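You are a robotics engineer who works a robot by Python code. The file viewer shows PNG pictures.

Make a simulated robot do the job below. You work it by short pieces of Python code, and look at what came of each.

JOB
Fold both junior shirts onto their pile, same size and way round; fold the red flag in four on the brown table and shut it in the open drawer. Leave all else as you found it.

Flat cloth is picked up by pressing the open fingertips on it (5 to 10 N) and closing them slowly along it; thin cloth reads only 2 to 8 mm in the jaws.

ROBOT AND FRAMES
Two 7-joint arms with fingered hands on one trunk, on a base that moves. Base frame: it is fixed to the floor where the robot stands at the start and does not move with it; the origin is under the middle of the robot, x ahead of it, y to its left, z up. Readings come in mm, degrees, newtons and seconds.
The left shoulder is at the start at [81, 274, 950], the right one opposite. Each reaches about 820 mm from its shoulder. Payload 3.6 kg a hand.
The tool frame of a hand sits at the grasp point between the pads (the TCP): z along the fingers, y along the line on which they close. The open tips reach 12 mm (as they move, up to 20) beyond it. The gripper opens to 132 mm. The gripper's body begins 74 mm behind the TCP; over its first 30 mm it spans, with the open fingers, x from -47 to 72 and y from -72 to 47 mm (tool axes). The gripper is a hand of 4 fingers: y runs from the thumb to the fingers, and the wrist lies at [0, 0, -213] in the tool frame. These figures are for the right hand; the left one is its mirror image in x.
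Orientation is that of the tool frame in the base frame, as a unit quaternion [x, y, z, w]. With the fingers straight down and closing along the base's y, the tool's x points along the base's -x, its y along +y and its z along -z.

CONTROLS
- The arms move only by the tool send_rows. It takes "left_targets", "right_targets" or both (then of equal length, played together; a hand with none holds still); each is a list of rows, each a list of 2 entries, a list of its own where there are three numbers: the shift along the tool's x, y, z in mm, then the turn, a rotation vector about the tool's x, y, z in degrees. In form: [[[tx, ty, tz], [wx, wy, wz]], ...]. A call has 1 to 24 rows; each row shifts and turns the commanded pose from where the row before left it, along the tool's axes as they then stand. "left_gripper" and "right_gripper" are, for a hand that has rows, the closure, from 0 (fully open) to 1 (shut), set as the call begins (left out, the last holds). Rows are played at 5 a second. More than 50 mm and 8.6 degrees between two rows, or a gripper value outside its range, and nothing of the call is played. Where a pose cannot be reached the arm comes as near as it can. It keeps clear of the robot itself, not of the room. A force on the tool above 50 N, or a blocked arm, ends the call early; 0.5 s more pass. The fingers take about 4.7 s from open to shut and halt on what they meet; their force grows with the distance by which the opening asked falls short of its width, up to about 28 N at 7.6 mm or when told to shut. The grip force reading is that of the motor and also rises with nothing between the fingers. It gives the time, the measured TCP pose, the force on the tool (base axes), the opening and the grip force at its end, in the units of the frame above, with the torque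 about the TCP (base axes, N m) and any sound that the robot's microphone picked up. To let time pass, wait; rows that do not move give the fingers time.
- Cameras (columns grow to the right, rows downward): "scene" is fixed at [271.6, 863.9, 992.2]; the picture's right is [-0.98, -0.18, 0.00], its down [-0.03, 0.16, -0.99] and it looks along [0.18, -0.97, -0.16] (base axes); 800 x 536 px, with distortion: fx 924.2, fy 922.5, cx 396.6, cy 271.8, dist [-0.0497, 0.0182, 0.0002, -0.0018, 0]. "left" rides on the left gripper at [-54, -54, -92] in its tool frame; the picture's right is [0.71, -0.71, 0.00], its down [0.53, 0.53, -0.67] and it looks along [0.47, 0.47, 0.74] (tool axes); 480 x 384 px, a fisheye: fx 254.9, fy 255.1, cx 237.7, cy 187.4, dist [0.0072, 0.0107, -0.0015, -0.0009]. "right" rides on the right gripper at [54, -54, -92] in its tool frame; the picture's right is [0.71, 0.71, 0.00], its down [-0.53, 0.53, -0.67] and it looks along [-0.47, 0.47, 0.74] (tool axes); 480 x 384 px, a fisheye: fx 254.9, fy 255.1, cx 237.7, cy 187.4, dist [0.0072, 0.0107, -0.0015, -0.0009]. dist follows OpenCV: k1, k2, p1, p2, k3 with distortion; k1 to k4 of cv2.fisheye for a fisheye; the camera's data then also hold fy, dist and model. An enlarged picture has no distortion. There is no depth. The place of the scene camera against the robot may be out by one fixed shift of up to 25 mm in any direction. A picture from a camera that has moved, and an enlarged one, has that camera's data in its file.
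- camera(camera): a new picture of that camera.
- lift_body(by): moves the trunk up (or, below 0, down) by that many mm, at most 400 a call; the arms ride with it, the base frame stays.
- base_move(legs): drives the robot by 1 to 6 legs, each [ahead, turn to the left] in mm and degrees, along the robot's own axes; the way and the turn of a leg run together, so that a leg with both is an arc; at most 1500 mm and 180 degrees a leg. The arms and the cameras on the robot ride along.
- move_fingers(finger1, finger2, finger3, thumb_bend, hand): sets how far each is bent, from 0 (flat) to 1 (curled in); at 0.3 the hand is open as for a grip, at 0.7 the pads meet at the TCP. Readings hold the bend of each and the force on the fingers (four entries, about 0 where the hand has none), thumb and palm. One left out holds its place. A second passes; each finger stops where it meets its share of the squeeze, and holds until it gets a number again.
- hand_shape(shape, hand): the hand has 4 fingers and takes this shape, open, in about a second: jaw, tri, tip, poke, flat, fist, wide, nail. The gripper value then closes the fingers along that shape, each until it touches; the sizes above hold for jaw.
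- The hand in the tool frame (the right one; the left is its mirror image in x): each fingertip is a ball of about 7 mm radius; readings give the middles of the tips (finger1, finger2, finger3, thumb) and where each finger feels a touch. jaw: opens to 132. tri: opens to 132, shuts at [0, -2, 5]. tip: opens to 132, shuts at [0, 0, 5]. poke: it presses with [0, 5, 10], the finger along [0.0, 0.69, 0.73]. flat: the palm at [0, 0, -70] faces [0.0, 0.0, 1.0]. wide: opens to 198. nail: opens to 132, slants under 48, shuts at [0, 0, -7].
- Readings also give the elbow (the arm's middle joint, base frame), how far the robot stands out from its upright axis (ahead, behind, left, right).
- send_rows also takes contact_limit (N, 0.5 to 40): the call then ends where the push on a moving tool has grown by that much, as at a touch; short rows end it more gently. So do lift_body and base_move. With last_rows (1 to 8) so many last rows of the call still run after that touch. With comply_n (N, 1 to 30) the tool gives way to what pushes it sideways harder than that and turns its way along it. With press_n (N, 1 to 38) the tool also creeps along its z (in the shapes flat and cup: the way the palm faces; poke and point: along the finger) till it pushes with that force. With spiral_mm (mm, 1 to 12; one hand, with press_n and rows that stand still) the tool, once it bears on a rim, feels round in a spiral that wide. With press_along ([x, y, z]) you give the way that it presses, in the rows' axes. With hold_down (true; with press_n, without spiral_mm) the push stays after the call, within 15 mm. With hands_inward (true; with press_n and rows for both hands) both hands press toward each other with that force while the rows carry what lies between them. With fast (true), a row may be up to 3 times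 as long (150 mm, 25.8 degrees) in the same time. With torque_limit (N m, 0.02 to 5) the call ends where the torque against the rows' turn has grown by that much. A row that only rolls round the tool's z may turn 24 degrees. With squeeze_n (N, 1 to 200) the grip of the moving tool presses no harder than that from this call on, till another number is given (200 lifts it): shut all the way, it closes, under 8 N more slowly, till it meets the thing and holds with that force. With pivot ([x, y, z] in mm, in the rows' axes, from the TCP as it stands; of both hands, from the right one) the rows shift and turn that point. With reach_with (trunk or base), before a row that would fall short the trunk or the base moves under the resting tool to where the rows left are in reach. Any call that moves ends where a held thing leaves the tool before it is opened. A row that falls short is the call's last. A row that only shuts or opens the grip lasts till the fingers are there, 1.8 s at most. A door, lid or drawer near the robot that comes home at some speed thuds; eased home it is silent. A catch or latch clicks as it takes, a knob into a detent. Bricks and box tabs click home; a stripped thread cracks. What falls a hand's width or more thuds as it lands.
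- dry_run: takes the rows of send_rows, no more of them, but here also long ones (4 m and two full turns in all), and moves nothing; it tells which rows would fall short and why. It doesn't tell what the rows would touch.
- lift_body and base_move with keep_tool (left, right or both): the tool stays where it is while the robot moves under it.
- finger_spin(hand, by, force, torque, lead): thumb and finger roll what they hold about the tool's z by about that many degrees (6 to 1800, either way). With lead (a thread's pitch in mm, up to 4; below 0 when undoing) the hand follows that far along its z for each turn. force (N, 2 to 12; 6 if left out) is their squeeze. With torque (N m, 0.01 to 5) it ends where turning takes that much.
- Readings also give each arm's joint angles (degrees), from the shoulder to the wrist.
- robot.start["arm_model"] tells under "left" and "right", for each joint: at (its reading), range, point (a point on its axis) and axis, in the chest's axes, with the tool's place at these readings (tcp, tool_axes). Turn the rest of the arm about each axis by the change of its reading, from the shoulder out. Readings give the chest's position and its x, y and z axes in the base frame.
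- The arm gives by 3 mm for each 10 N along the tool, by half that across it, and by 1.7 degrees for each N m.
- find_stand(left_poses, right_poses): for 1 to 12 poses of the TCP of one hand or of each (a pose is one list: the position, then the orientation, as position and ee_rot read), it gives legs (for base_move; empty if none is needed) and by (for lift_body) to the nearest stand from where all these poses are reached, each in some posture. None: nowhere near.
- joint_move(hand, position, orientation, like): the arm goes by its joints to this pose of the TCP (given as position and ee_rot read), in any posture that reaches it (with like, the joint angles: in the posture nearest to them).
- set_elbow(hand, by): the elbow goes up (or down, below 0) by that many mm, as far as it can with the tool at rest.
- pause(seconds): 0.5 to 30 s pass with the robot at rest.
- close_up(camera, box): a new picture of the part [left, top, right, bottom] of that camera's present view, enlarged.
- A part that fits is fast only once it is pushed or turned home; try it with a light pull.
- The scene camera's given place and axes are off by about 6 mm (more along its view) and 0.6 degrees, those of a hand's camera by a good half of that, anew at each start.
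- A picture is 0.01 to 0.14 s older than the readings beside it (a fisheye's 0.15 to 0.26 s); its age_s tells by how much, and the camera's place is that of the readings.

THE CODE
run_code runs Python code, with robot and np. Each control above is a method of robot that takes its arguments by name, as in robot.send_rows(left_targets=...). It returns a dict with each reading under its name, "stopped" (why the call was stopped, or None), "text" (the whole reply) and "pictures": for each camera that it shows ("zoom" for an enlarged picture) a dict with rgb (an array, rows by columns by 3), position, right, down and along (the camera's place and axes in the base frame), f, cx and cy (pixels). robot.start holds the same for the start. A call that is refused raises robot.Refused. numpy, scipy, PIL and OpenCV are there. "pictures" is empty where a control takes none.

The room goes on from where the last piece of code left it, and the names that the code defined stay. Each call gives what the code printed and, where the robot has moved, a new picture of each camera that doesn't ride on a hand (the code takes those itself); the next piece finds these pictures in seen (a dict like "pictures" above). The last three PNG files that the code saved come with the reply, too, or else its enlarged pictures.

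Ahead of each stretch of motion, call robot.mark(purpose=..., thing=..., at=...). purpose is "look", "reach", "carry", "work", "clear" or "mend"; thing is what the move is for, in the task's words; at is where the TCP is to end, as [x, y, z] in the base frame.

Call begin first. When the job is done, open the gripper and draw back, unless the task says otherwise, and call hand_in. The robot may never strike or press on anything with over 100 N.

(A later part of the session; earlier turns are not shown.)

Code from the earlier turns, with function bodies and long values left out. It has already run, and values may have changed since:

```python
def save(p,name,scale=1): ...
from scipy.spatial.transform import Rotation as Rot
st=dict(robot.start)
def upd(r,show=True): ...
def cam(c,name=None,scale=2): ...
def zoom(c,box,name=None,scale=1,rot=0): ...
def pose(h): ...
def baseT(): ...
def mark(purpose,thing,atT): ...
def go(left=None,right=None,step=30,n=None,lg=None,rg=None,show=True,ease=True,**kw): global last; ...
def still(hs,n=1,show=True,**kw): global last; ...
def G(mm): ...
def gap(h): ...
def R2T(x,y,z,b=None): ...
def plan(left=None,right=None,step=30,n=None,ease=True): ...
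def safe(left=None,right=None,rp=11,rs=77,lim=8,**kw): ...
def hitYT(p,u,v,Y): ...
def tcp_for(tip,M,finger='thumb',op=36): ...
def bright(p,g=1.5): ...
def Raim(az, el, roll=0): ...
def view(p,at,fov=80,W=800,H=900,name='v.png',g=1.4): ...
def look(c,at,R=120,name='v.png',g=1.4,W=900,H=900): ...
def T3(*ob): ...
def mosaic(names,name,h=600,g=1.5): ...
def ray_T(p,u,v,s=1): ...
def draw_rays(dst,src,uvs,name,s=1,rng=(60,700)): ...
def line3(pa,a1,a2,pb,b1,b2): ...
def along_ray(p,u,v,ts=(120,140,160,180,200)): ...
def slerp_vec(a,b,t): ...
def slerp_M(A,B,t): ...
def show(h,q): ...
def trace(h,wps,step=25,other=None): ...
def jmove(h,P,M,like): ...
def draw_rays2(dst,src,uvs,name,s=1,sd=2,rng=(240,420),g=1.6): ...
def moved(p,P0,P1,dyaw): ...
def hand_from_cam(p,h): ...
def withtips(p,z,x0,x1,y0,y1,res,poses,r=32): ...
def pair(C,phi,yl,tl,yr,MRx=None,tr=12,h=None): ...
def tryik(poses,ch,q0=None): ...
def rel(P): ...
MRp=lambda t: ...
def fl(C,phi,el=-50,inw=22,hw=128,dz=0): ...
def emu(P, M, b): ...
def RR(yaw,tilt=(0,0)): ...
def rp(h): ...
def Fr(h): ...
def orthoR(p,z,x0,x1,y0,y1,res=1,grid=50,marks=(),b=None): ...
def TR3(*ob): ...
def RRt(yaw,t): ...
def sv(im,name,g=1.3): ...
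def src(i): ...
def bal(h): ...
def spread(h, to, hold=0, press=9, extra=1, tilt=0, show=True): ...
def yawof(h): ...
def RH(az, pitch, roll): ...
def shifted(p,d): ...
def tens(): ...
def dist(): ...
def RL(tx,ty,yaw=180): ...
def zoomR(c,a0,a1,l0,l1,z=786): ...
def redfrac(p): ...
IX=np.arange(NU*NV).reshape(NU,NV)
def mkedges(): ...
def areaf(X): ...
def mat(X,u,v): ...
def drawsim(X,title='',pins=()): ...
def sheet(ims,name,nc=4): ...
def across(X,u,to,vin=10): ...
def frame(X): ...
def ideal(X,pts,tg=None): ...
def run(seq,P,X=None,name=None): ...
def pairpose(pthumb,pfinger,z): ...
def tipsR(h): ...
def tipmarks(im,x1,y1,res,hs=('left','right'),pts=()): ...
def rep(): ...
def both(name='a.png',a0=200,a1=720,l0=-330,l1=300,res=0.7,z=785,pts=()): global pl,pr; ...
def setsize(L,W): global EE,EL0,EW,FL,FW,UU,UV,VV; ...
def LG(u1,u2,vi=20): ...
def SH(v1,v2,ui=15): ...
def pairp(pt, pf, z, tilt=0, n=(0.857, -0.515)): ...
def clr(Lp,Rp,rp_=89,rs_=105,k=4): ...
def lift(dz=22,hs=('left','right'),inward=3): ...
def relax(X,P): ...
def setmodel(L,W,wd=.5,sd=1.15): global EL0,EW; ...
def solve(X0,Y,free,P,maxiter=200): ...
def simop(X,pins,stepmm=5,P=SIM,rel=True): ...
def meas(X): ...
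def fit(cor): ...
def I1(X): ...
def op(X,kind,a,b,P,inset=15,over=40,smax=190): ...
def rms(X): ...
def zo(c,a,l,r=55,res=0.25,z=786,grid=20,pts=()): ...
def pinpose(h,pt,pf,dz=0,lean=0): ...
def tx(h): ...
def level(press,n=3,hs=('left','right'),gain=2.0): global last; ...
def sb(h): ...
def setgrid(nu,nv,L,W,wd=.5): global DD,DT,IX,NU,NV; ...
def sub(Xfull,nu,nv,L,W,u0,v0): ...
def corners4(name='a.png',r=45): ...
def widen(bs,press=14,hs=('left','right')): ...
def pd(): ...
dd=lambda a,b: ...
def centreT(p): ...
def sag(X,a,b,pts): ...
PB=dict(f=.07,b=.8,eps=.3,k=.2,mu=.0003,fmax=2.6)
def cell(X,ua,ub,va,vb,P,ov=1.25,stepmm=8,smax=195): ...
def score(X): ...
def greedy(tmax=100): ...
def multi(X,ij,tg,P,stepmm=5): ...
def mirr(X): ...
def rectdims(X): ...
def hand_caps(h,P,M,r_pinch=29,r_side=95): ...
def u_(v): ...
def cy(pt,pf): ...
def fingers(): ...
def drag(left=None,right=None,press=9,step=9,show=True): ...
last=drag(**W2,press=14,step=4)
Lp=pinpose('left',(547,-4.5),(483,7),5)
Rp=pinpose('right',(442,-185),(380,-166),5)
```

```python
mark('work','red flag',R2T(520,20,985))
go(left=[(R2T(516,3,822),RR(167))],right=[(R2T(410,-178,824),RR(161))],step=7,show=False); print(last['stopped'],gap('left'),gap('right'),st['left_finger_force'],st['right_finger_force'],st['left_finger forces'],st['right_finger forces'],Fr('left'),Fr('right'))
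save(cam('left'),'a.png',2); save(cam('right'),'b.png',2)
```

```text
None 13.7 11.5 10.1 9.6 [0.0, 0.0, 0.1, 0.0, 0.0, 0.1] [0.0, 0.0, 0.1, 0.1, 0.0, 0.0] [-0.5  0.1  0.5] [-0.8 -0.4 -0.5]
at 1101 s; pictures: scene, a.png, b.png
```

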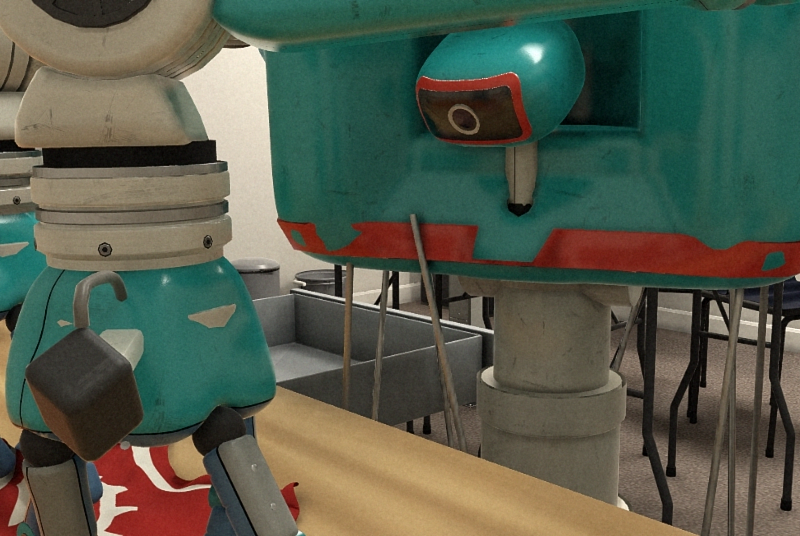

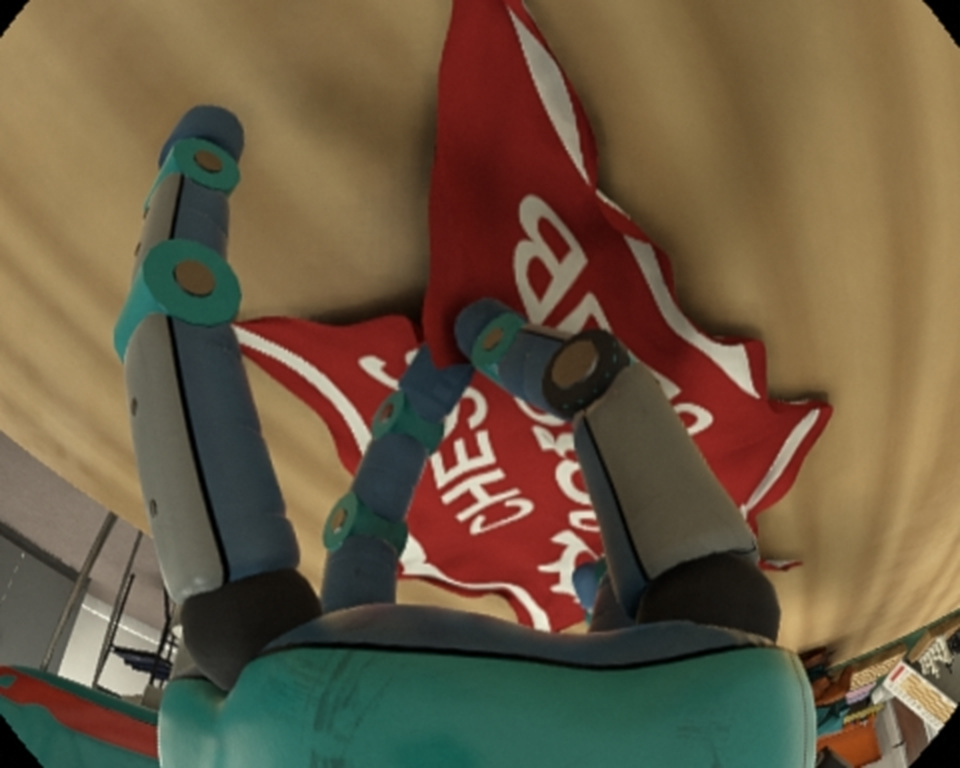

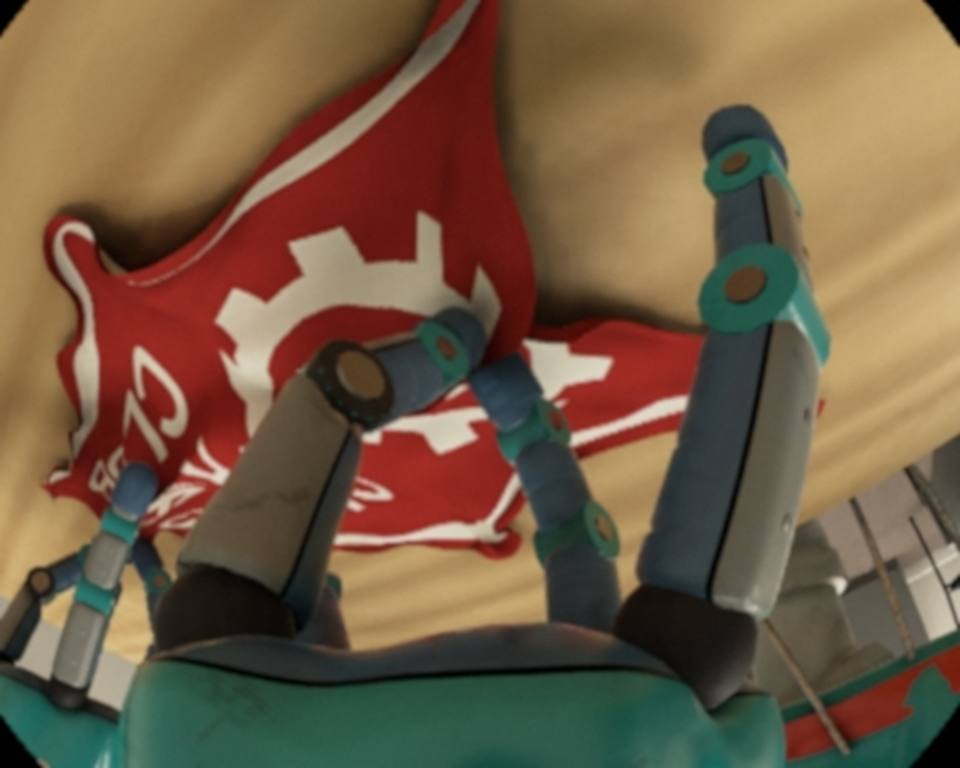

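```python
safe(left=[(R2T(520,15,900),RR(160)),(R2T(520,40,960),RR(157)),(R2T(510,95,985),RR(156.4))],right=[(R2T(406,-188,900),RR(157)),(R2T(405,-180,960),RR(156.4)),(R2T(403,-150,985),RR(156.4))],rp=8,rs=80,step=14)
print(dist(),tens(),gap('left'),gap('right')); save(cam('left'),'a.png',2); save(cam('right'),'b.png',2)
```

```text
n 7 hands (51.9, 'sideA', 'sideB', 0) arms (129.8, 'fore', 'wrist', 0) ik err 0.0 q end {'left': [94, 35, -67, 78, -85, 98, 39], 'right': [95, 55, -71, 112, -77, 92, 102]}
[6 rows] every row is in reach
t=1108.1 stop=None baseT=[-192.8  647.9   23.6] chestz=1097.0
 left: T=[237.  938.4 984.5] z_ax=[-0.  0. -1.] y_ax=[-1.  0.  0.] F=[-0.2 -0.4  1. ] open=0.0 ff=10.1 q=[95, 35, -68, 78, -84, 98, 39]
 right: T=[237.2 672.4 985. ] z_ax=[ 0.   -0.01 -1.  ] y_ax=[-1.  0. -0.] F=[-0.3 -0.6 -0.4] open=0.0 ff=9.9 q=[95, 54, -71, 112, -76, 92, 102]
  >> stops so far: 2, the hardest at 73 N
265.9 (0.4, -0.6) 13.0 11.5
at 1109 s; pictures: scene, a.png, b.png
```

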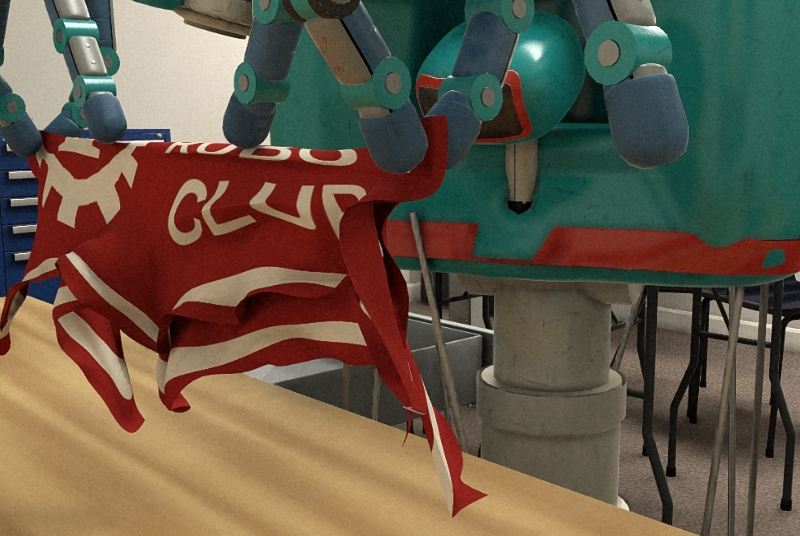

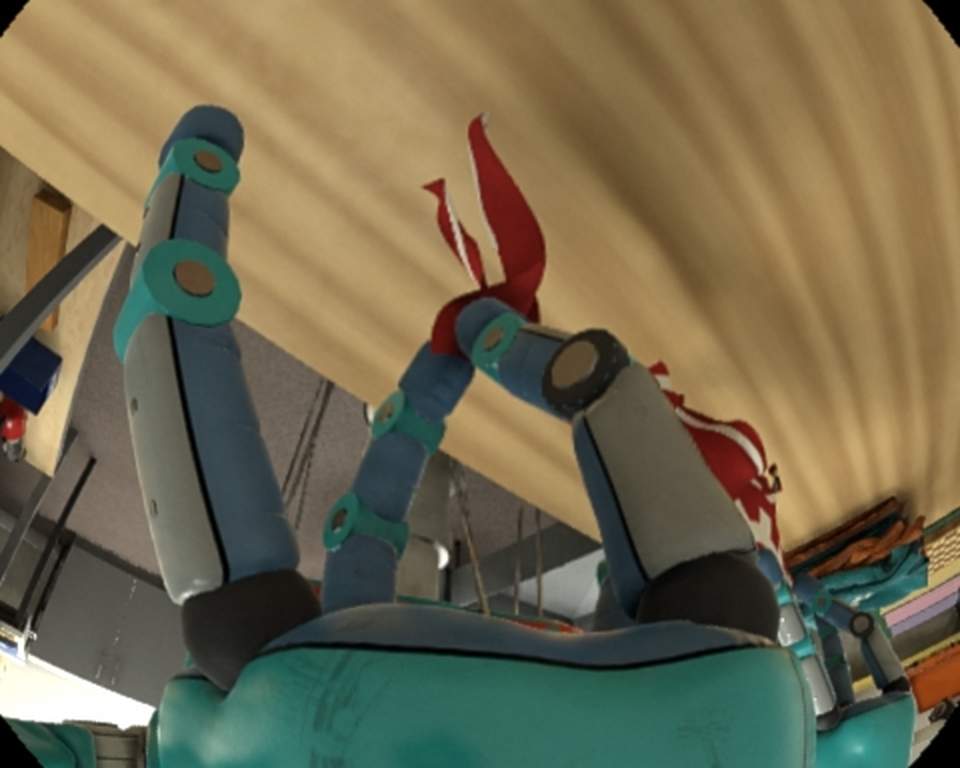

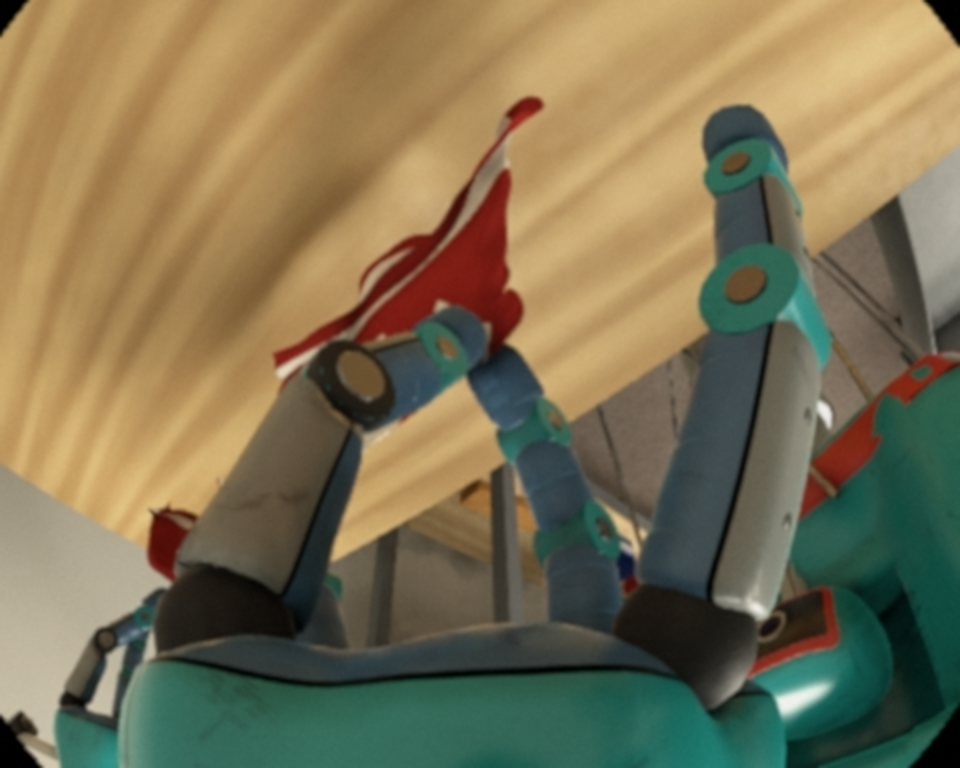

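```python
mark('work','red flag',np.array([50,690,985.]))
r=upd(robot.base_move(legs=[[0,-46],[-158,22.4]])); print(r['stopped'])
hb=baseT()[2]; Rh=Rot.from_euler('z',hb,degrees=True).as_matrix(); print(baseT(),rp('left'),rp('right'),yawof('left'),yawof('right'),dist(),pose('left')[0],pose('right')[0])
```

```text
t=1113.1 stop=None baseT=[-353.2  697.6   -0.8] chestz=1097.0
 left: T=[160.9 783.2 985. ] z_ax=[-0.  0. -1.] y_ax=[-0.91  0.41  0.  ] F=[-0.7 -0.1  0.7] open=0.0 ff=10.3 q=[95, 35, -68, 78, -84, 98, 39]
 right: T=[ 52.4 540.5 984.6] z_ax=[-0.01 -0.   -1.  ] y_ax=[-0.91  0.41  0.  ] F=[-0.8 -0.1 -0.6] open=0.0 ff=9.5 q=[95, 54, -71, 112, -76, 92, 102]
  >> stops so far: 2, the hardest at 73 N
None
[-353.21  697.58   -0.8 ] [512.8  92.8 985. ] [ 407.7 -151.4  984.6] 156.4 156.6 265.8 [160.86 783.22 985.  ] [ 52.36 540.53 984.6 ]
at 1113 s; pictures: scene
```

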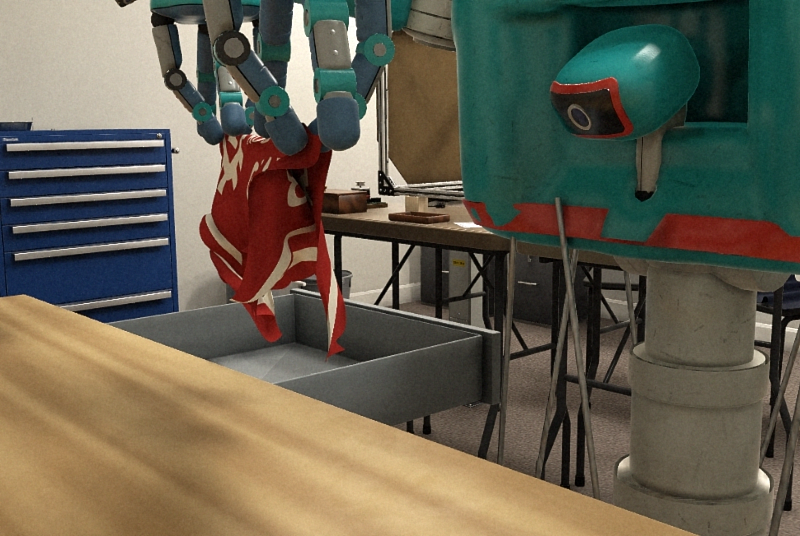

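```python
mark('work','red flag',R2T(545,170,800))
Lw=[(R2T(400,140,985),RR(170)),(R2T(318,165,950),RR(180)),(R2T(305,170,860),RR(180)),(R2T(312,170,815),RR(180))]
Rw=[(R2T(350,-145,985),RR(170)),(R2T(312,-130,950),RR(180)),(R2T(305,-130,860),RR(180)),(R2T(312,-130,815),RR(180))]
safe(left=Lw,right=Rw,rp=8,rs=80,step=20); print(dist(),tens(),gap('left'),gap('right'))
save(cam('left'),'a.png',2); save(cam('right'),'b.png',2)
```

```text
n 12 hands (91.7, 'sideA', 'sideB', 0) arms (181.9, 'fore', 'wrist', 0) ik err 0.0 q end {'left': [71, 54, -78, 133, -105, 83, 94], 'right': [79, 46, -84, 129, -103, 80, 100]}
[10 rows] every row is in reach
t=1117.9 stop=None baseT=[-353.2  697.6   -0.8] chestz=1097.0
 left: T=[-39.4 863.1 815.2] z_ax=[ 0.  0. -1.] y_ax=[-1.    0.02 -0.  ] F=[-0.5 -0.2  0.5] open=0.0 ff=10.5 q=[70, 53, -77, 133, -105, 85, 94]
 right: T=[-43.2 563.6 814.5] z_ax=[-0.  0. -1.] y_ax=[-1.    0.01  0.  ] F=[-0.7  0.1 -0.3] open=0.0 ff=10.2 q=[78, 46, -83, 129, -103, 81, 100]
  >> stops so far: 2, the hardest at 73 N
299.5 (0.2, 0.1) 11.7 12.8
at 1118 s; pictures: scene, a.png, b.png
```

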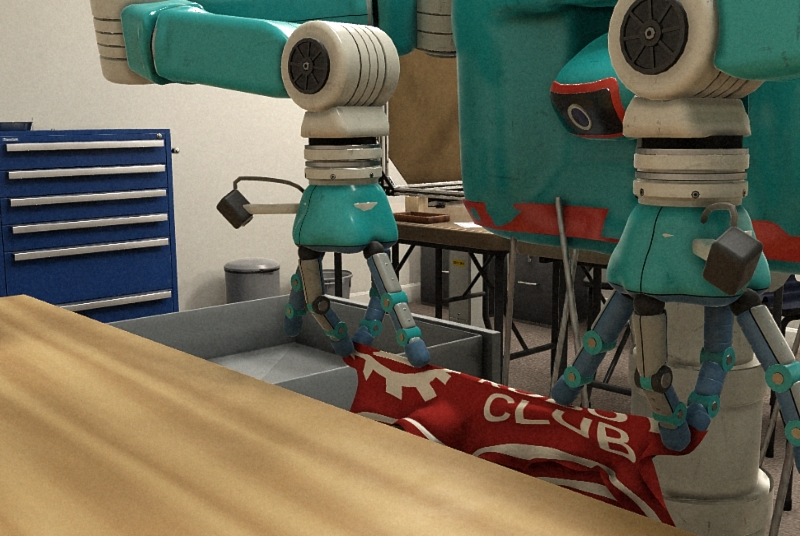

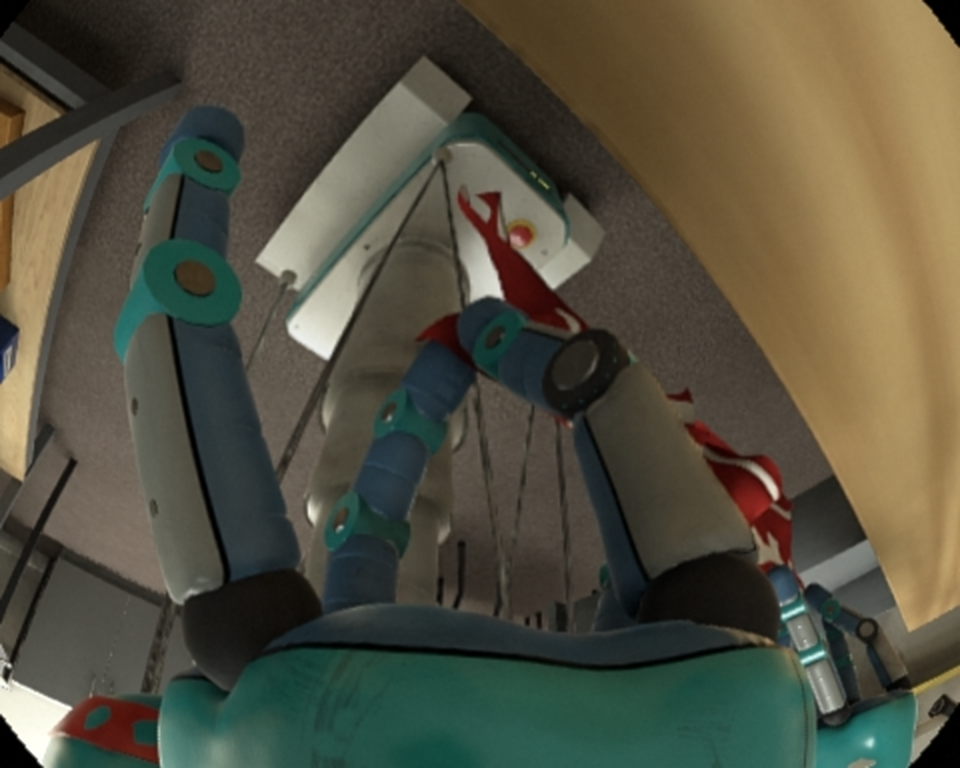

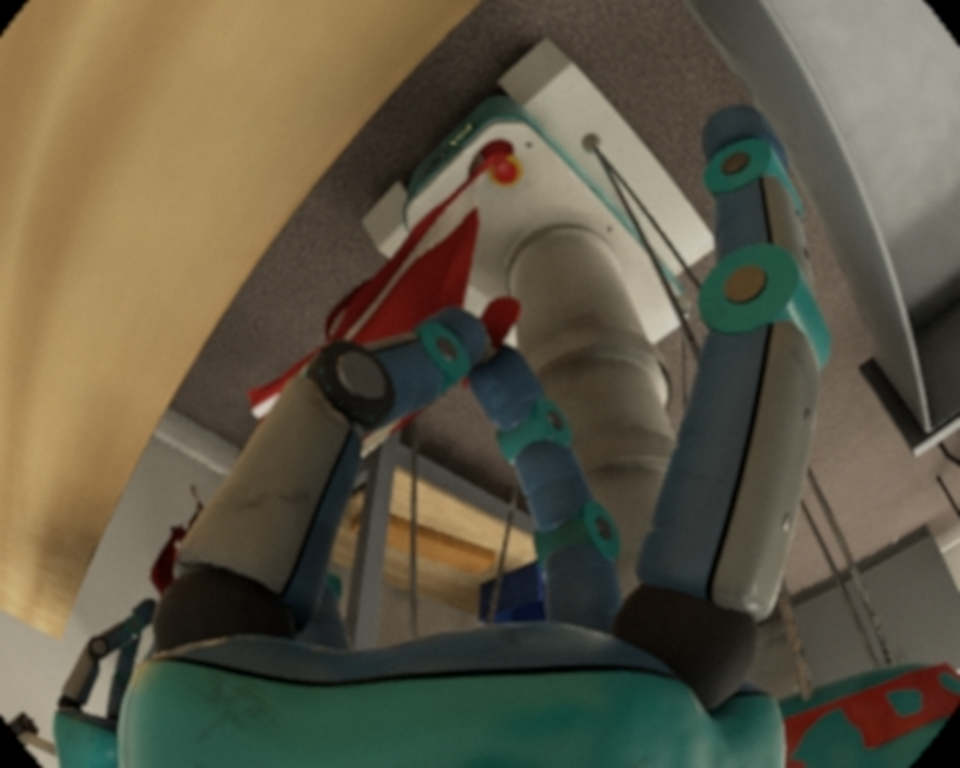

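```python
safe(left=[(R2T(370,170,808),RR(180)),(R2T(535,170,805),RR(180))],right=[(R2T(370,-130,809),RR(180)),(R2T(535,-130,807),RR(180))],rp=8,rs=80,step=11); print(dist(),tens(),gap('left'),gap('right'))
both('b.png',a0=330,a1=620,l0=-230,l1=270,res=0.55)
```

```text
n 8 hands (120.7, 'sideA', 'sideB', 0) arms (211.4, 'fore', 'wrist', 0) ik err 0.0 q end {'left': [77, 39, -75, 77, -97, 82, 53], 'right': [81, 34, -80, 74, -93, 79, 57]}
[6 rows] every row is in reach
t=1126.7 stop=None baseT=[-353.2  697.6   -0.8] chestz=1097.0
 left: T=[184.8 860.2 804.5] z_ax=[-0.   -0.01 -1.  ] y_ax=[-1.    0.01  0.  ] F=[-0.6 -0.4  0.3] open=0.0 ff=9.9 q=[76, 39, -74, 77, -97, 82, 53]
 right: T=[180.5 559.1 808.7] z_ax=[ 0. -0. -1.] y_ax=[-1.    0.01 -0.  ] F=[-1.  -0.  -0.7] open=0.0 ff=9.6 q=[81, 34, -79, 75, -94, 80, 57]
  >> stops so far: 2, the hardest at 73 N
301.2 (0.4, 0.0) 11.7 12.8
at 1127 s; pictures: scene, b.png
```

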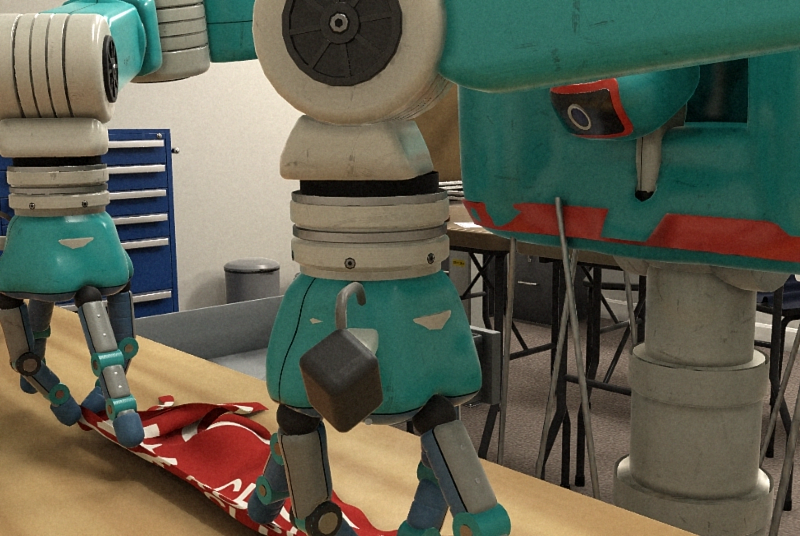

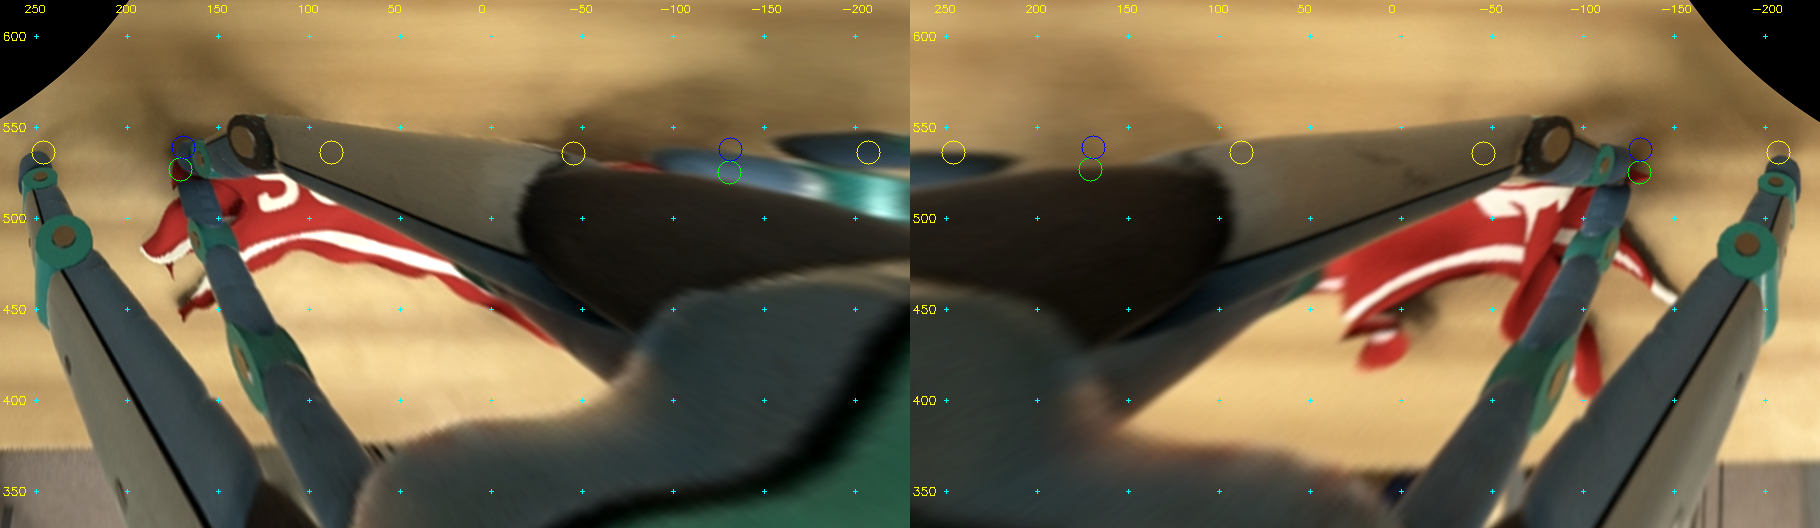

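```python
mark('clear','red flag',R2T(470,200,950))
go(left=[(R2T(538,167,797),RR(180))],right=[(R2T(538,-127,799),RR(180))],n=3,show=False); print(Fr('left'),Fr('right'))
still(('left','right'),2,left_gripper=G(14),right_gripper=G(14),show=False); print(last['stopped'],gap('left'),gap('right'))
go(left=[(R2T(542,168,825),RR(180)),(R2T(480,190,950),RR(195))],right=[(R2T(542,-128,825),RR(180)),(R2T(480,-150,950),RR(165))],step=20,show=False); print(last['stopped'])
both('b.png',a0=330,a1=620,l0=-230,l1=270,res=0.55)
```

```text
[-0.4  0.1  0.6] [-0.8 -0.3 -0.2]
None 13.8 28.2
None
at 1132 s; pictures: scene, b.png
```

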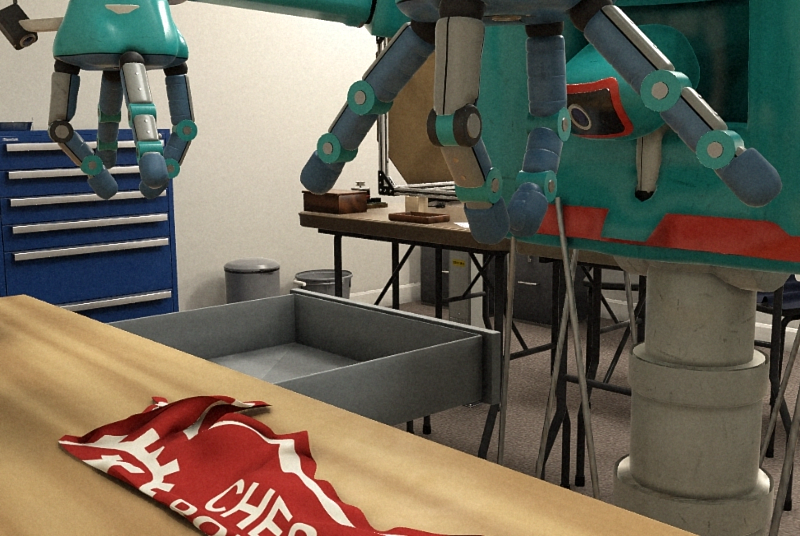

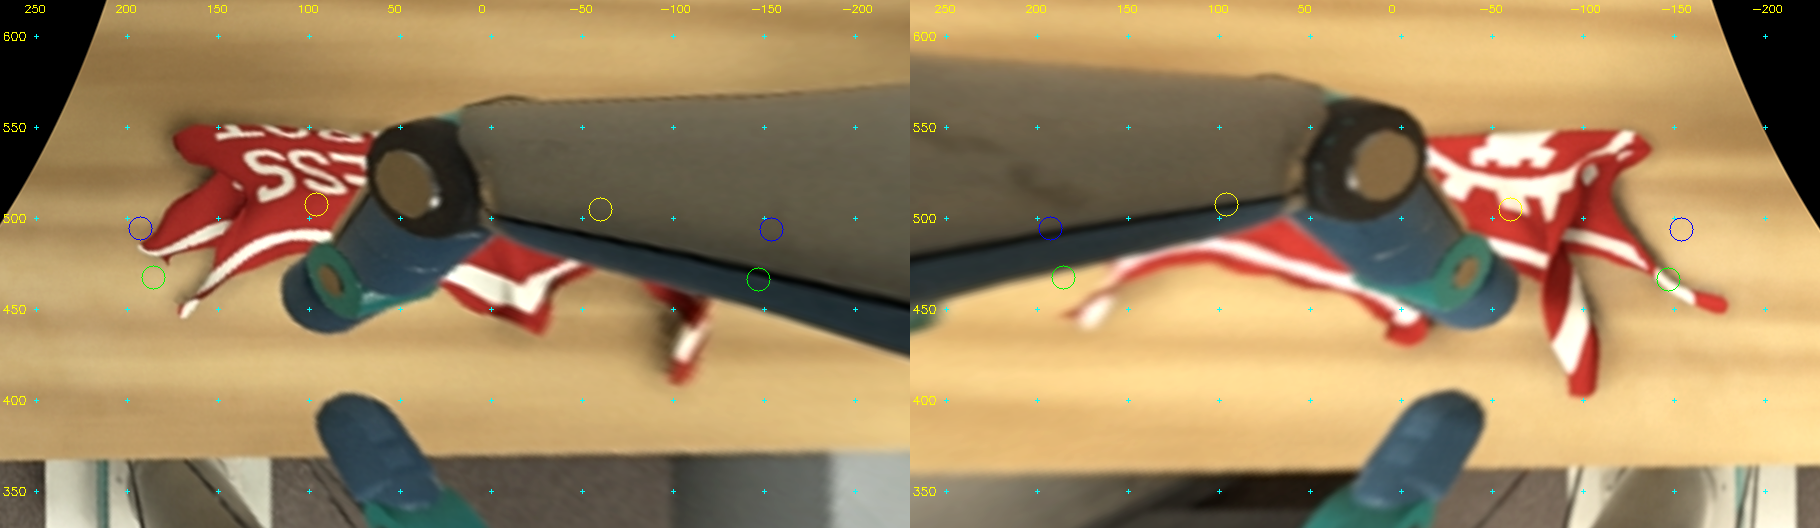

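```python
mark('reach','red flag',R2T(500,0,800))
for h in('left','right'):
    upd(robot.hand_shape(shape='poke',hand=h),False)
still(('left','right'),1,squeeze_n=200,show=False)
for h in('left','right'):
    upd(robot.move_fingers(finger2=0.5,thumb_bend=0.5,hand=h),False)
go(left=[(R2T(470,120,930),RR(205))],right=[(R2T(470,-120,930),RR(160))],step=20,show=False); print(st['left_fingertips'],st['right_fingertips'])
a=zoomR('left',400,580,-60,220); b=zoomR('right',380,580,-200,60)
sv(np.vstack([orthoR(a,788,390,580,-210,230,res=0.3,grid=20),orthoR(b,788,390,580,-210,230,res=0.3,grid=20)]),'a.png',1.1)
z=zoom('scene',[30,360,500,536]); save(z,'b.png',1)
```

```text
[[-20.5, 0.6, -26.7], [-0.4, 39.1, 4.1], [19.0, 0.8, -26.1], [0.1, -39.0, 6.0]] [[19.3, 0.1, -26.8], [0.5, 38.5, 4.2], [-18.6, 0.2, -26.9], [0.0, -35.6, 3.0]]
at 1139 s; pictures: scene, a.png, b.png
```

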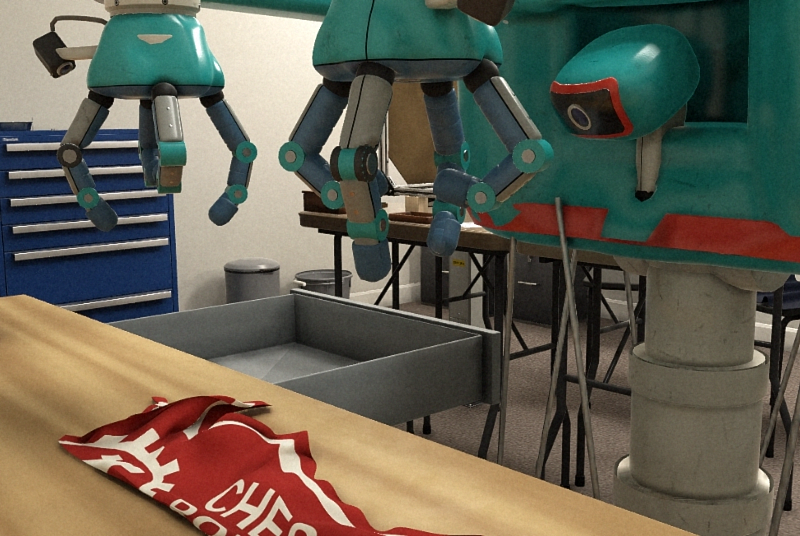

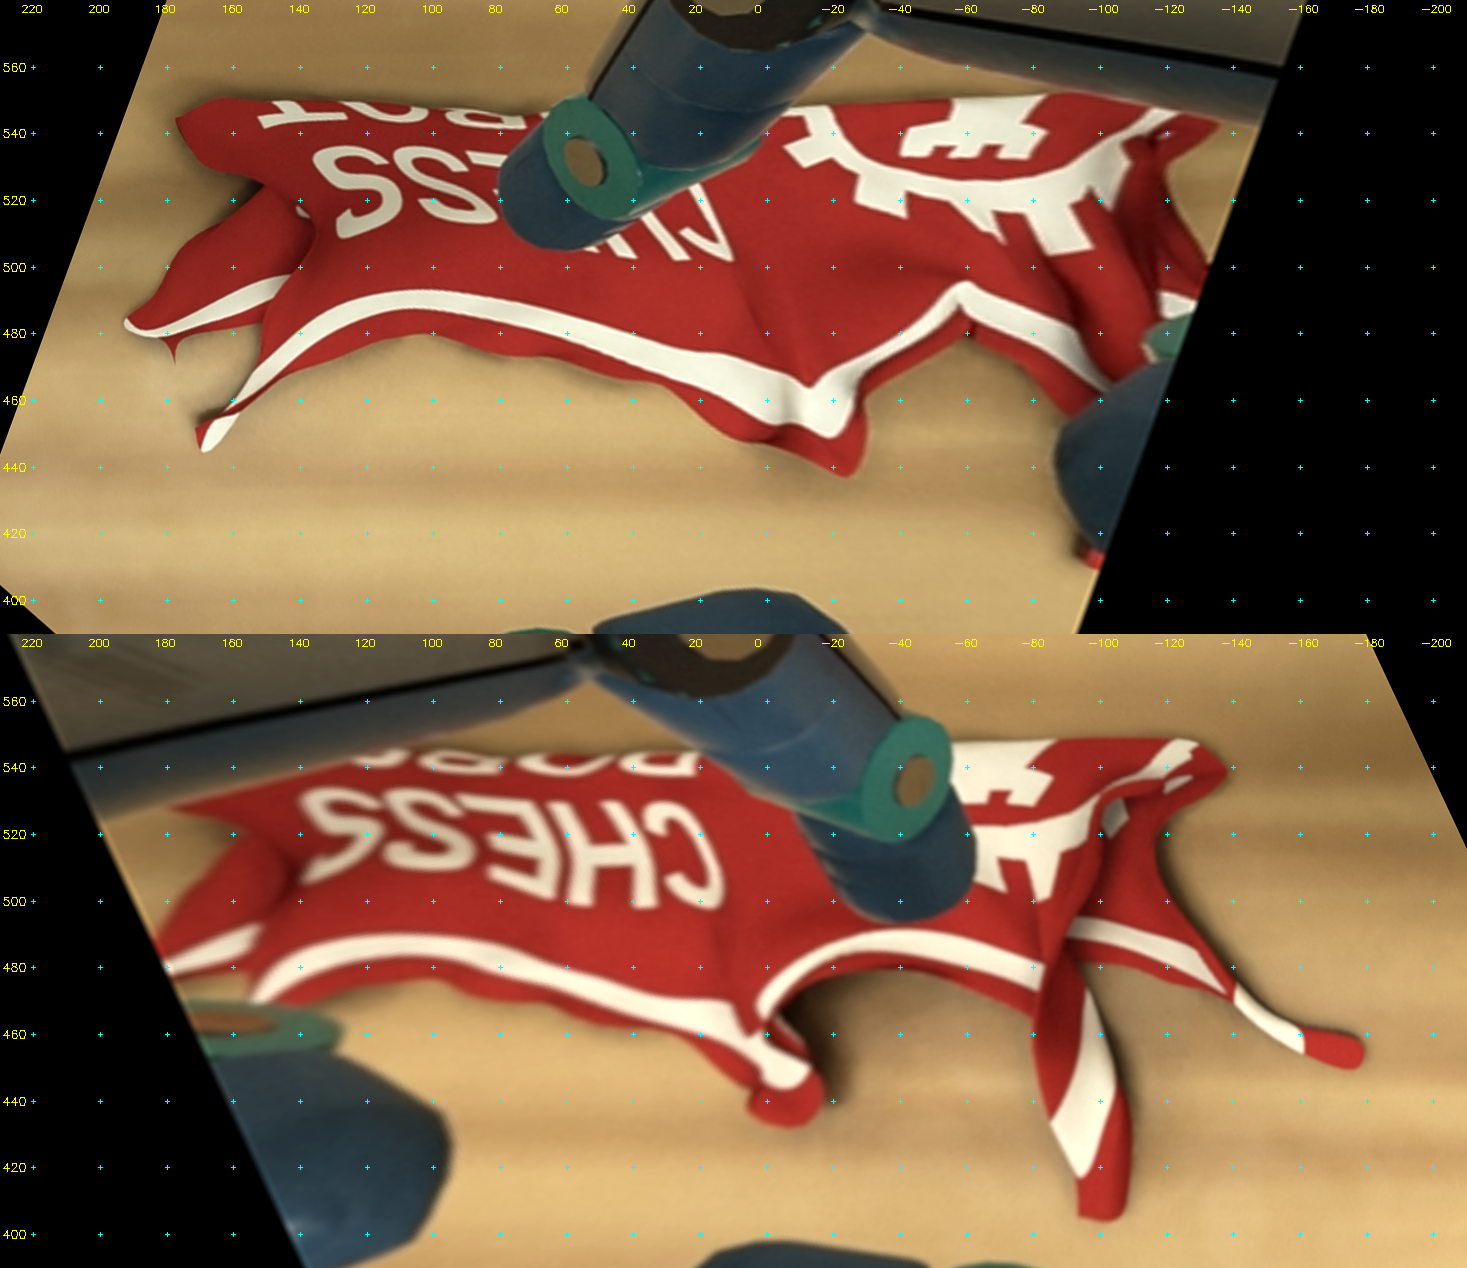

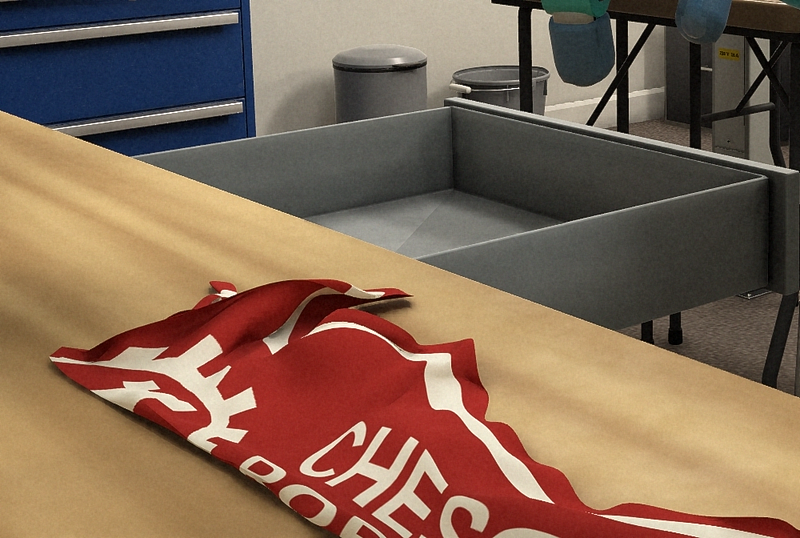

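```python
setgrid(21,8,450,150)   # v=0 hem, v=150 fold
corS=[((0,0),(447,172)),((0,35),(455,163)),((0,90),(510,137)),((0,130),(530,168)),((0,150),(546,172)),((70,0),(478,128)),((140,0),(473,70)),((225,0),(455,5)),((300,0),(478,-40)),((380,0),(468,-90)),((450,0),(430,-140)),((450,70),(495,-118)),((450,150),(545,-135)),
((50,150),(548,145)),((140,150),(546,80)),((225,150),(546,10)),((340,150),(548,-65)),((225,90),(505,8)),((60,95),(515,128)),((345,75),(505,-75))]
XT=fit(corS); ims=[drawsim(XT,'strip')]; P=dict(PB,fmax=2.2)
def S_(X,ia,ib,ja=(1,7),jb=(1,7),w=(155,155),ov=1.2,P=P):
    return multi(X,[(ia,ja[0]),(ia,ja[1]),(ib,jb[0]),(ib,jb[1])],[(0,150-w[0]),(0,150),((ib-ia)*22.5*ov,150-w[1]),((ib-ia)*22.5*ov,150)],P)
for seq in ([(2,10),(10,18),(6,14),(1,19)],[(1,7),(7,13),(13,19),(1,19)],[(6,14),(1,7),(13,19),(4,16)]):
    X=XT
    for o in seq:
        X,F,p=S_(X,*o); print(o,F,round(areaf(X),2),rectdims(X)); ims.append(drawsim(X,str(o),p))
sheet(ims[1:],'sim.png',4); print(areaf(XT))
```

```text
(2, 10) [2.2 2.1 2.3 2.1] 0.37 (313, 134)
(10, 18) [2.2 2.2 1.9 1.8] 0.41 (357, 130)
(6, 14) [2.3 2.2 2.3 2.2] 0.43 (350, 129)
(1, 19) [2.4 2.2 2.4 2.2] 0.44 (414, 135)
(1, 7) [2.2 2.1 2.2 2. ] 0.4 (312, 141)
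(7, 13) [2.5 2.4 2.1 2.1] 0.43 (312, 141)
(13, 19) [2.3 2.3 2.  1.9] 0.5 (346, 137)
(1, 19) [2.6 2.4 2.5 2.4] 0.49 (419, 138)
(6, 14) [2.5 2.5 2.6 2.4] 0.36 (320, 138)
(1, 7) [2.  1.9 2.3 2.2] 0.42 (325, 139)
(13, 19) [2.7 2.6 2.6 2.4] 0.5 (348, 139)
(4, 16) [2.3 2.2 2.4 2.2] 0.49 (385, 129)
0.3252312678061691
at 1139 s; pictures: sim.png
```

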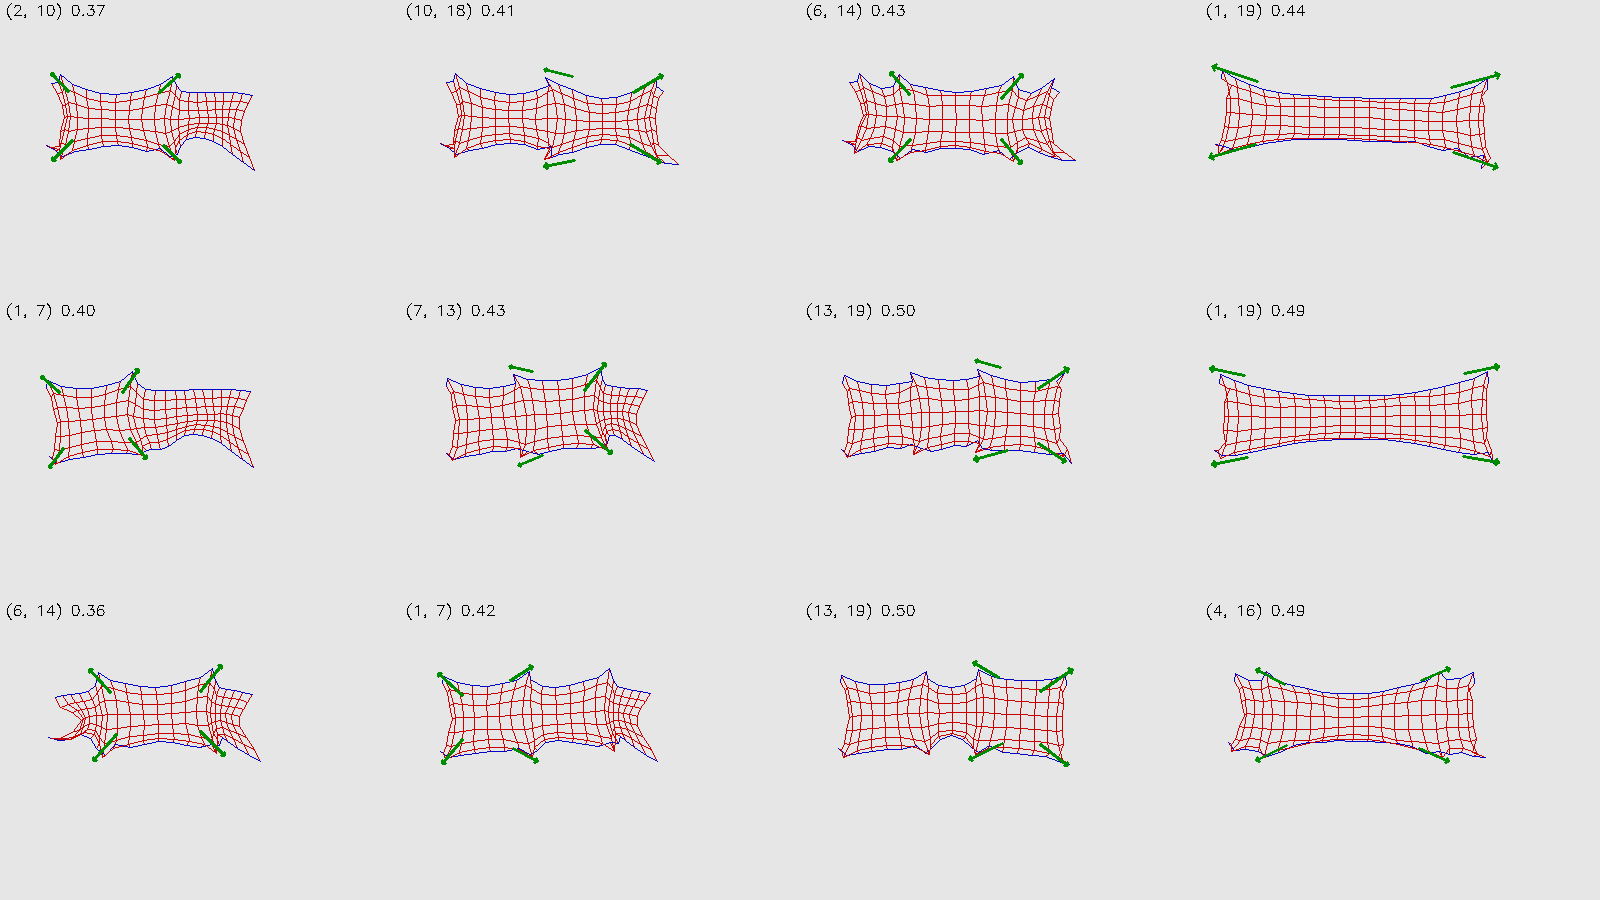

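```python
def S2(X,ia,ib,P,j=(1,7),w=148,fs=1.6,hold=0):
    # spread across at two stations (until fs), then draw the stations apart (until fmax); hold=-1/1 keeps that station in place
    ii=[IX[ia,j[0]],IX[ia,j[1]],IX[ib,j[0]],IX[ib,j[1]]]; free=np.ones(len(X),bool); free[ii]=False; X=X.copy(); p0=X[ii].copy()
    e=X[ii][2:].mean(0)-X[ii][:2].mean(0); e/=np.linalg.norm(e); n=np.array([-e[1],e[0]]); n*=np.sign(n@(X[ii[1]]-X[ii[0]]))
    T=X[ii].copy()
    for k in(0,2): c=X[ii][k:k+2].mean(0); T[k]=c-n*w/2; T[k+1]=c+n*w/2
    d=(T-X[ii])/10
    for it in range(10):
        Y=X.copy(); Y[ii]+=d; X,g=solve(X,Y,free,P,120)
    F0=np.linalg.norm(g[ii],axis=1)
    for it in range(40):
        Y=X.copy(); Y[ii[:2]]-=e*3*(1+hold); Y[ii[2:]]+=e*3*(1-hold); X,g=solve(X,Y,free,P,120); F=np.linalg.norm(g[ii],axis=1)
        if F.max()>P['fmax']: break
    q=X[ii].copy(); X,_=solve(X,X.copy(),np.ones(len(X),bool),P,150); return X,(F0.round(1),F.round(1)),list(zip(p0,q))
ims=[]
for fm,w in((2.6,135),):
  P=dict(PB,fmax=fm)
  for seq in ([(2,13),(7,18),(7,13),(2,18)],[(2,18),(7,13),(2,10),(10,18)],[(2,7),(13,18),(7,13),(2,18)],[(2,10),(10,18),(6,14),(2,18)]):
    X=XT
    for o in seq:
        X,F,p=S2(X,*o,P,w=w); print(o,F,round(areaf(X),2),rectdims(X)); ims.append(drawsim(X,str(o),p)[50:250])
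sheet(ims,'sim.png',4)
```

```text
(2, 13) (array([1.2, 1.1, 1.2, 1.2]), array([2.8, 2.5, 2.8, 2.6])) 0.37 (326, 142)
(7, 18) (array([1. , 1. , 1.2, 1.2]), array([2.9, 2.6, 2.9, 2.6])) 0.43 (362, 134)
(7, 13) (array([0.8, 0.8, 1. , 1. ]), array([2.8, 2.6, 2.8, 2.6])) 0.44 (334, 132)
(2, 18) (array([0.5, 0.5, 0.5, 0.5]), array([2.7, 2.4, 2.7, 2.4])) 0.44 (398, 134)
(2, 18) (array([1.1, 1.1, 1.2, 1.2]), array([2.7, 2.4, 2.6, 2.4])) 0.35 (403, 131)
(7, 13) (array([1.5, 1.5, 1.5, 1.5]), array([2.8, 2.5, 2.8, 2.5])) 0.42 (342, 132)
(2, 10) (array([0.6, 0.6, 0.6, 0.6]), array([2.8, 2.5, 2.8, 2.5])) 0.45 (356, 130)
(10, 18) (array([0.4, 0.5, 0.5, 0.5]), array([2.7, 2.5, 2.7, 2.5])) 0.49 (378, 133)
(2, 7) (array([1.2, 1.2, 1.1, 1.2]), array([2.8, 2.6, 2.9, 2.6])) 0.38 (297, 137)
(13, 18) (array([1.2, 1.2, 1.2, 1.2]), array([2.6, 2.4, 2.6, 2.4])) 0.42 (290, 140)
(7, 13) (array([0.5, 0.5, 0.4, 0.4]), array([2.7, 2.5, 2.7, 2.5])) 0.49 (334, 130)
(2, 18) (array([0.6, 0.6, 0.6, 0.6]), array([2.8, 2.5, 2.8, 2.4])) 0.48 (398, 130)
(2, 10) (array([1.3, 1.2, 1.1, 1.2]), array([2.8, 2.6, 2.8, 2.6])) 0.39 (311, 137)
(10, 18) (array([0.5, 0.6, 1.2, 1.1]), array([2.8, 2.6, 2.8, 2.6])) 0.49 (368, 135)
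(6, 14) (array([0.8, 0.8, 0.8, 0.8]), array([2.7, 2.5, 2.7, 2.5])) 0.48 (357, 131)
(2, 18) (array([0.6, 0.6, 0.5, 0.5]), array([2.8, 2.5, 2.8, 2.5])) 0.47 (398, 135)
at 1139 s; pictures: sim.png
```

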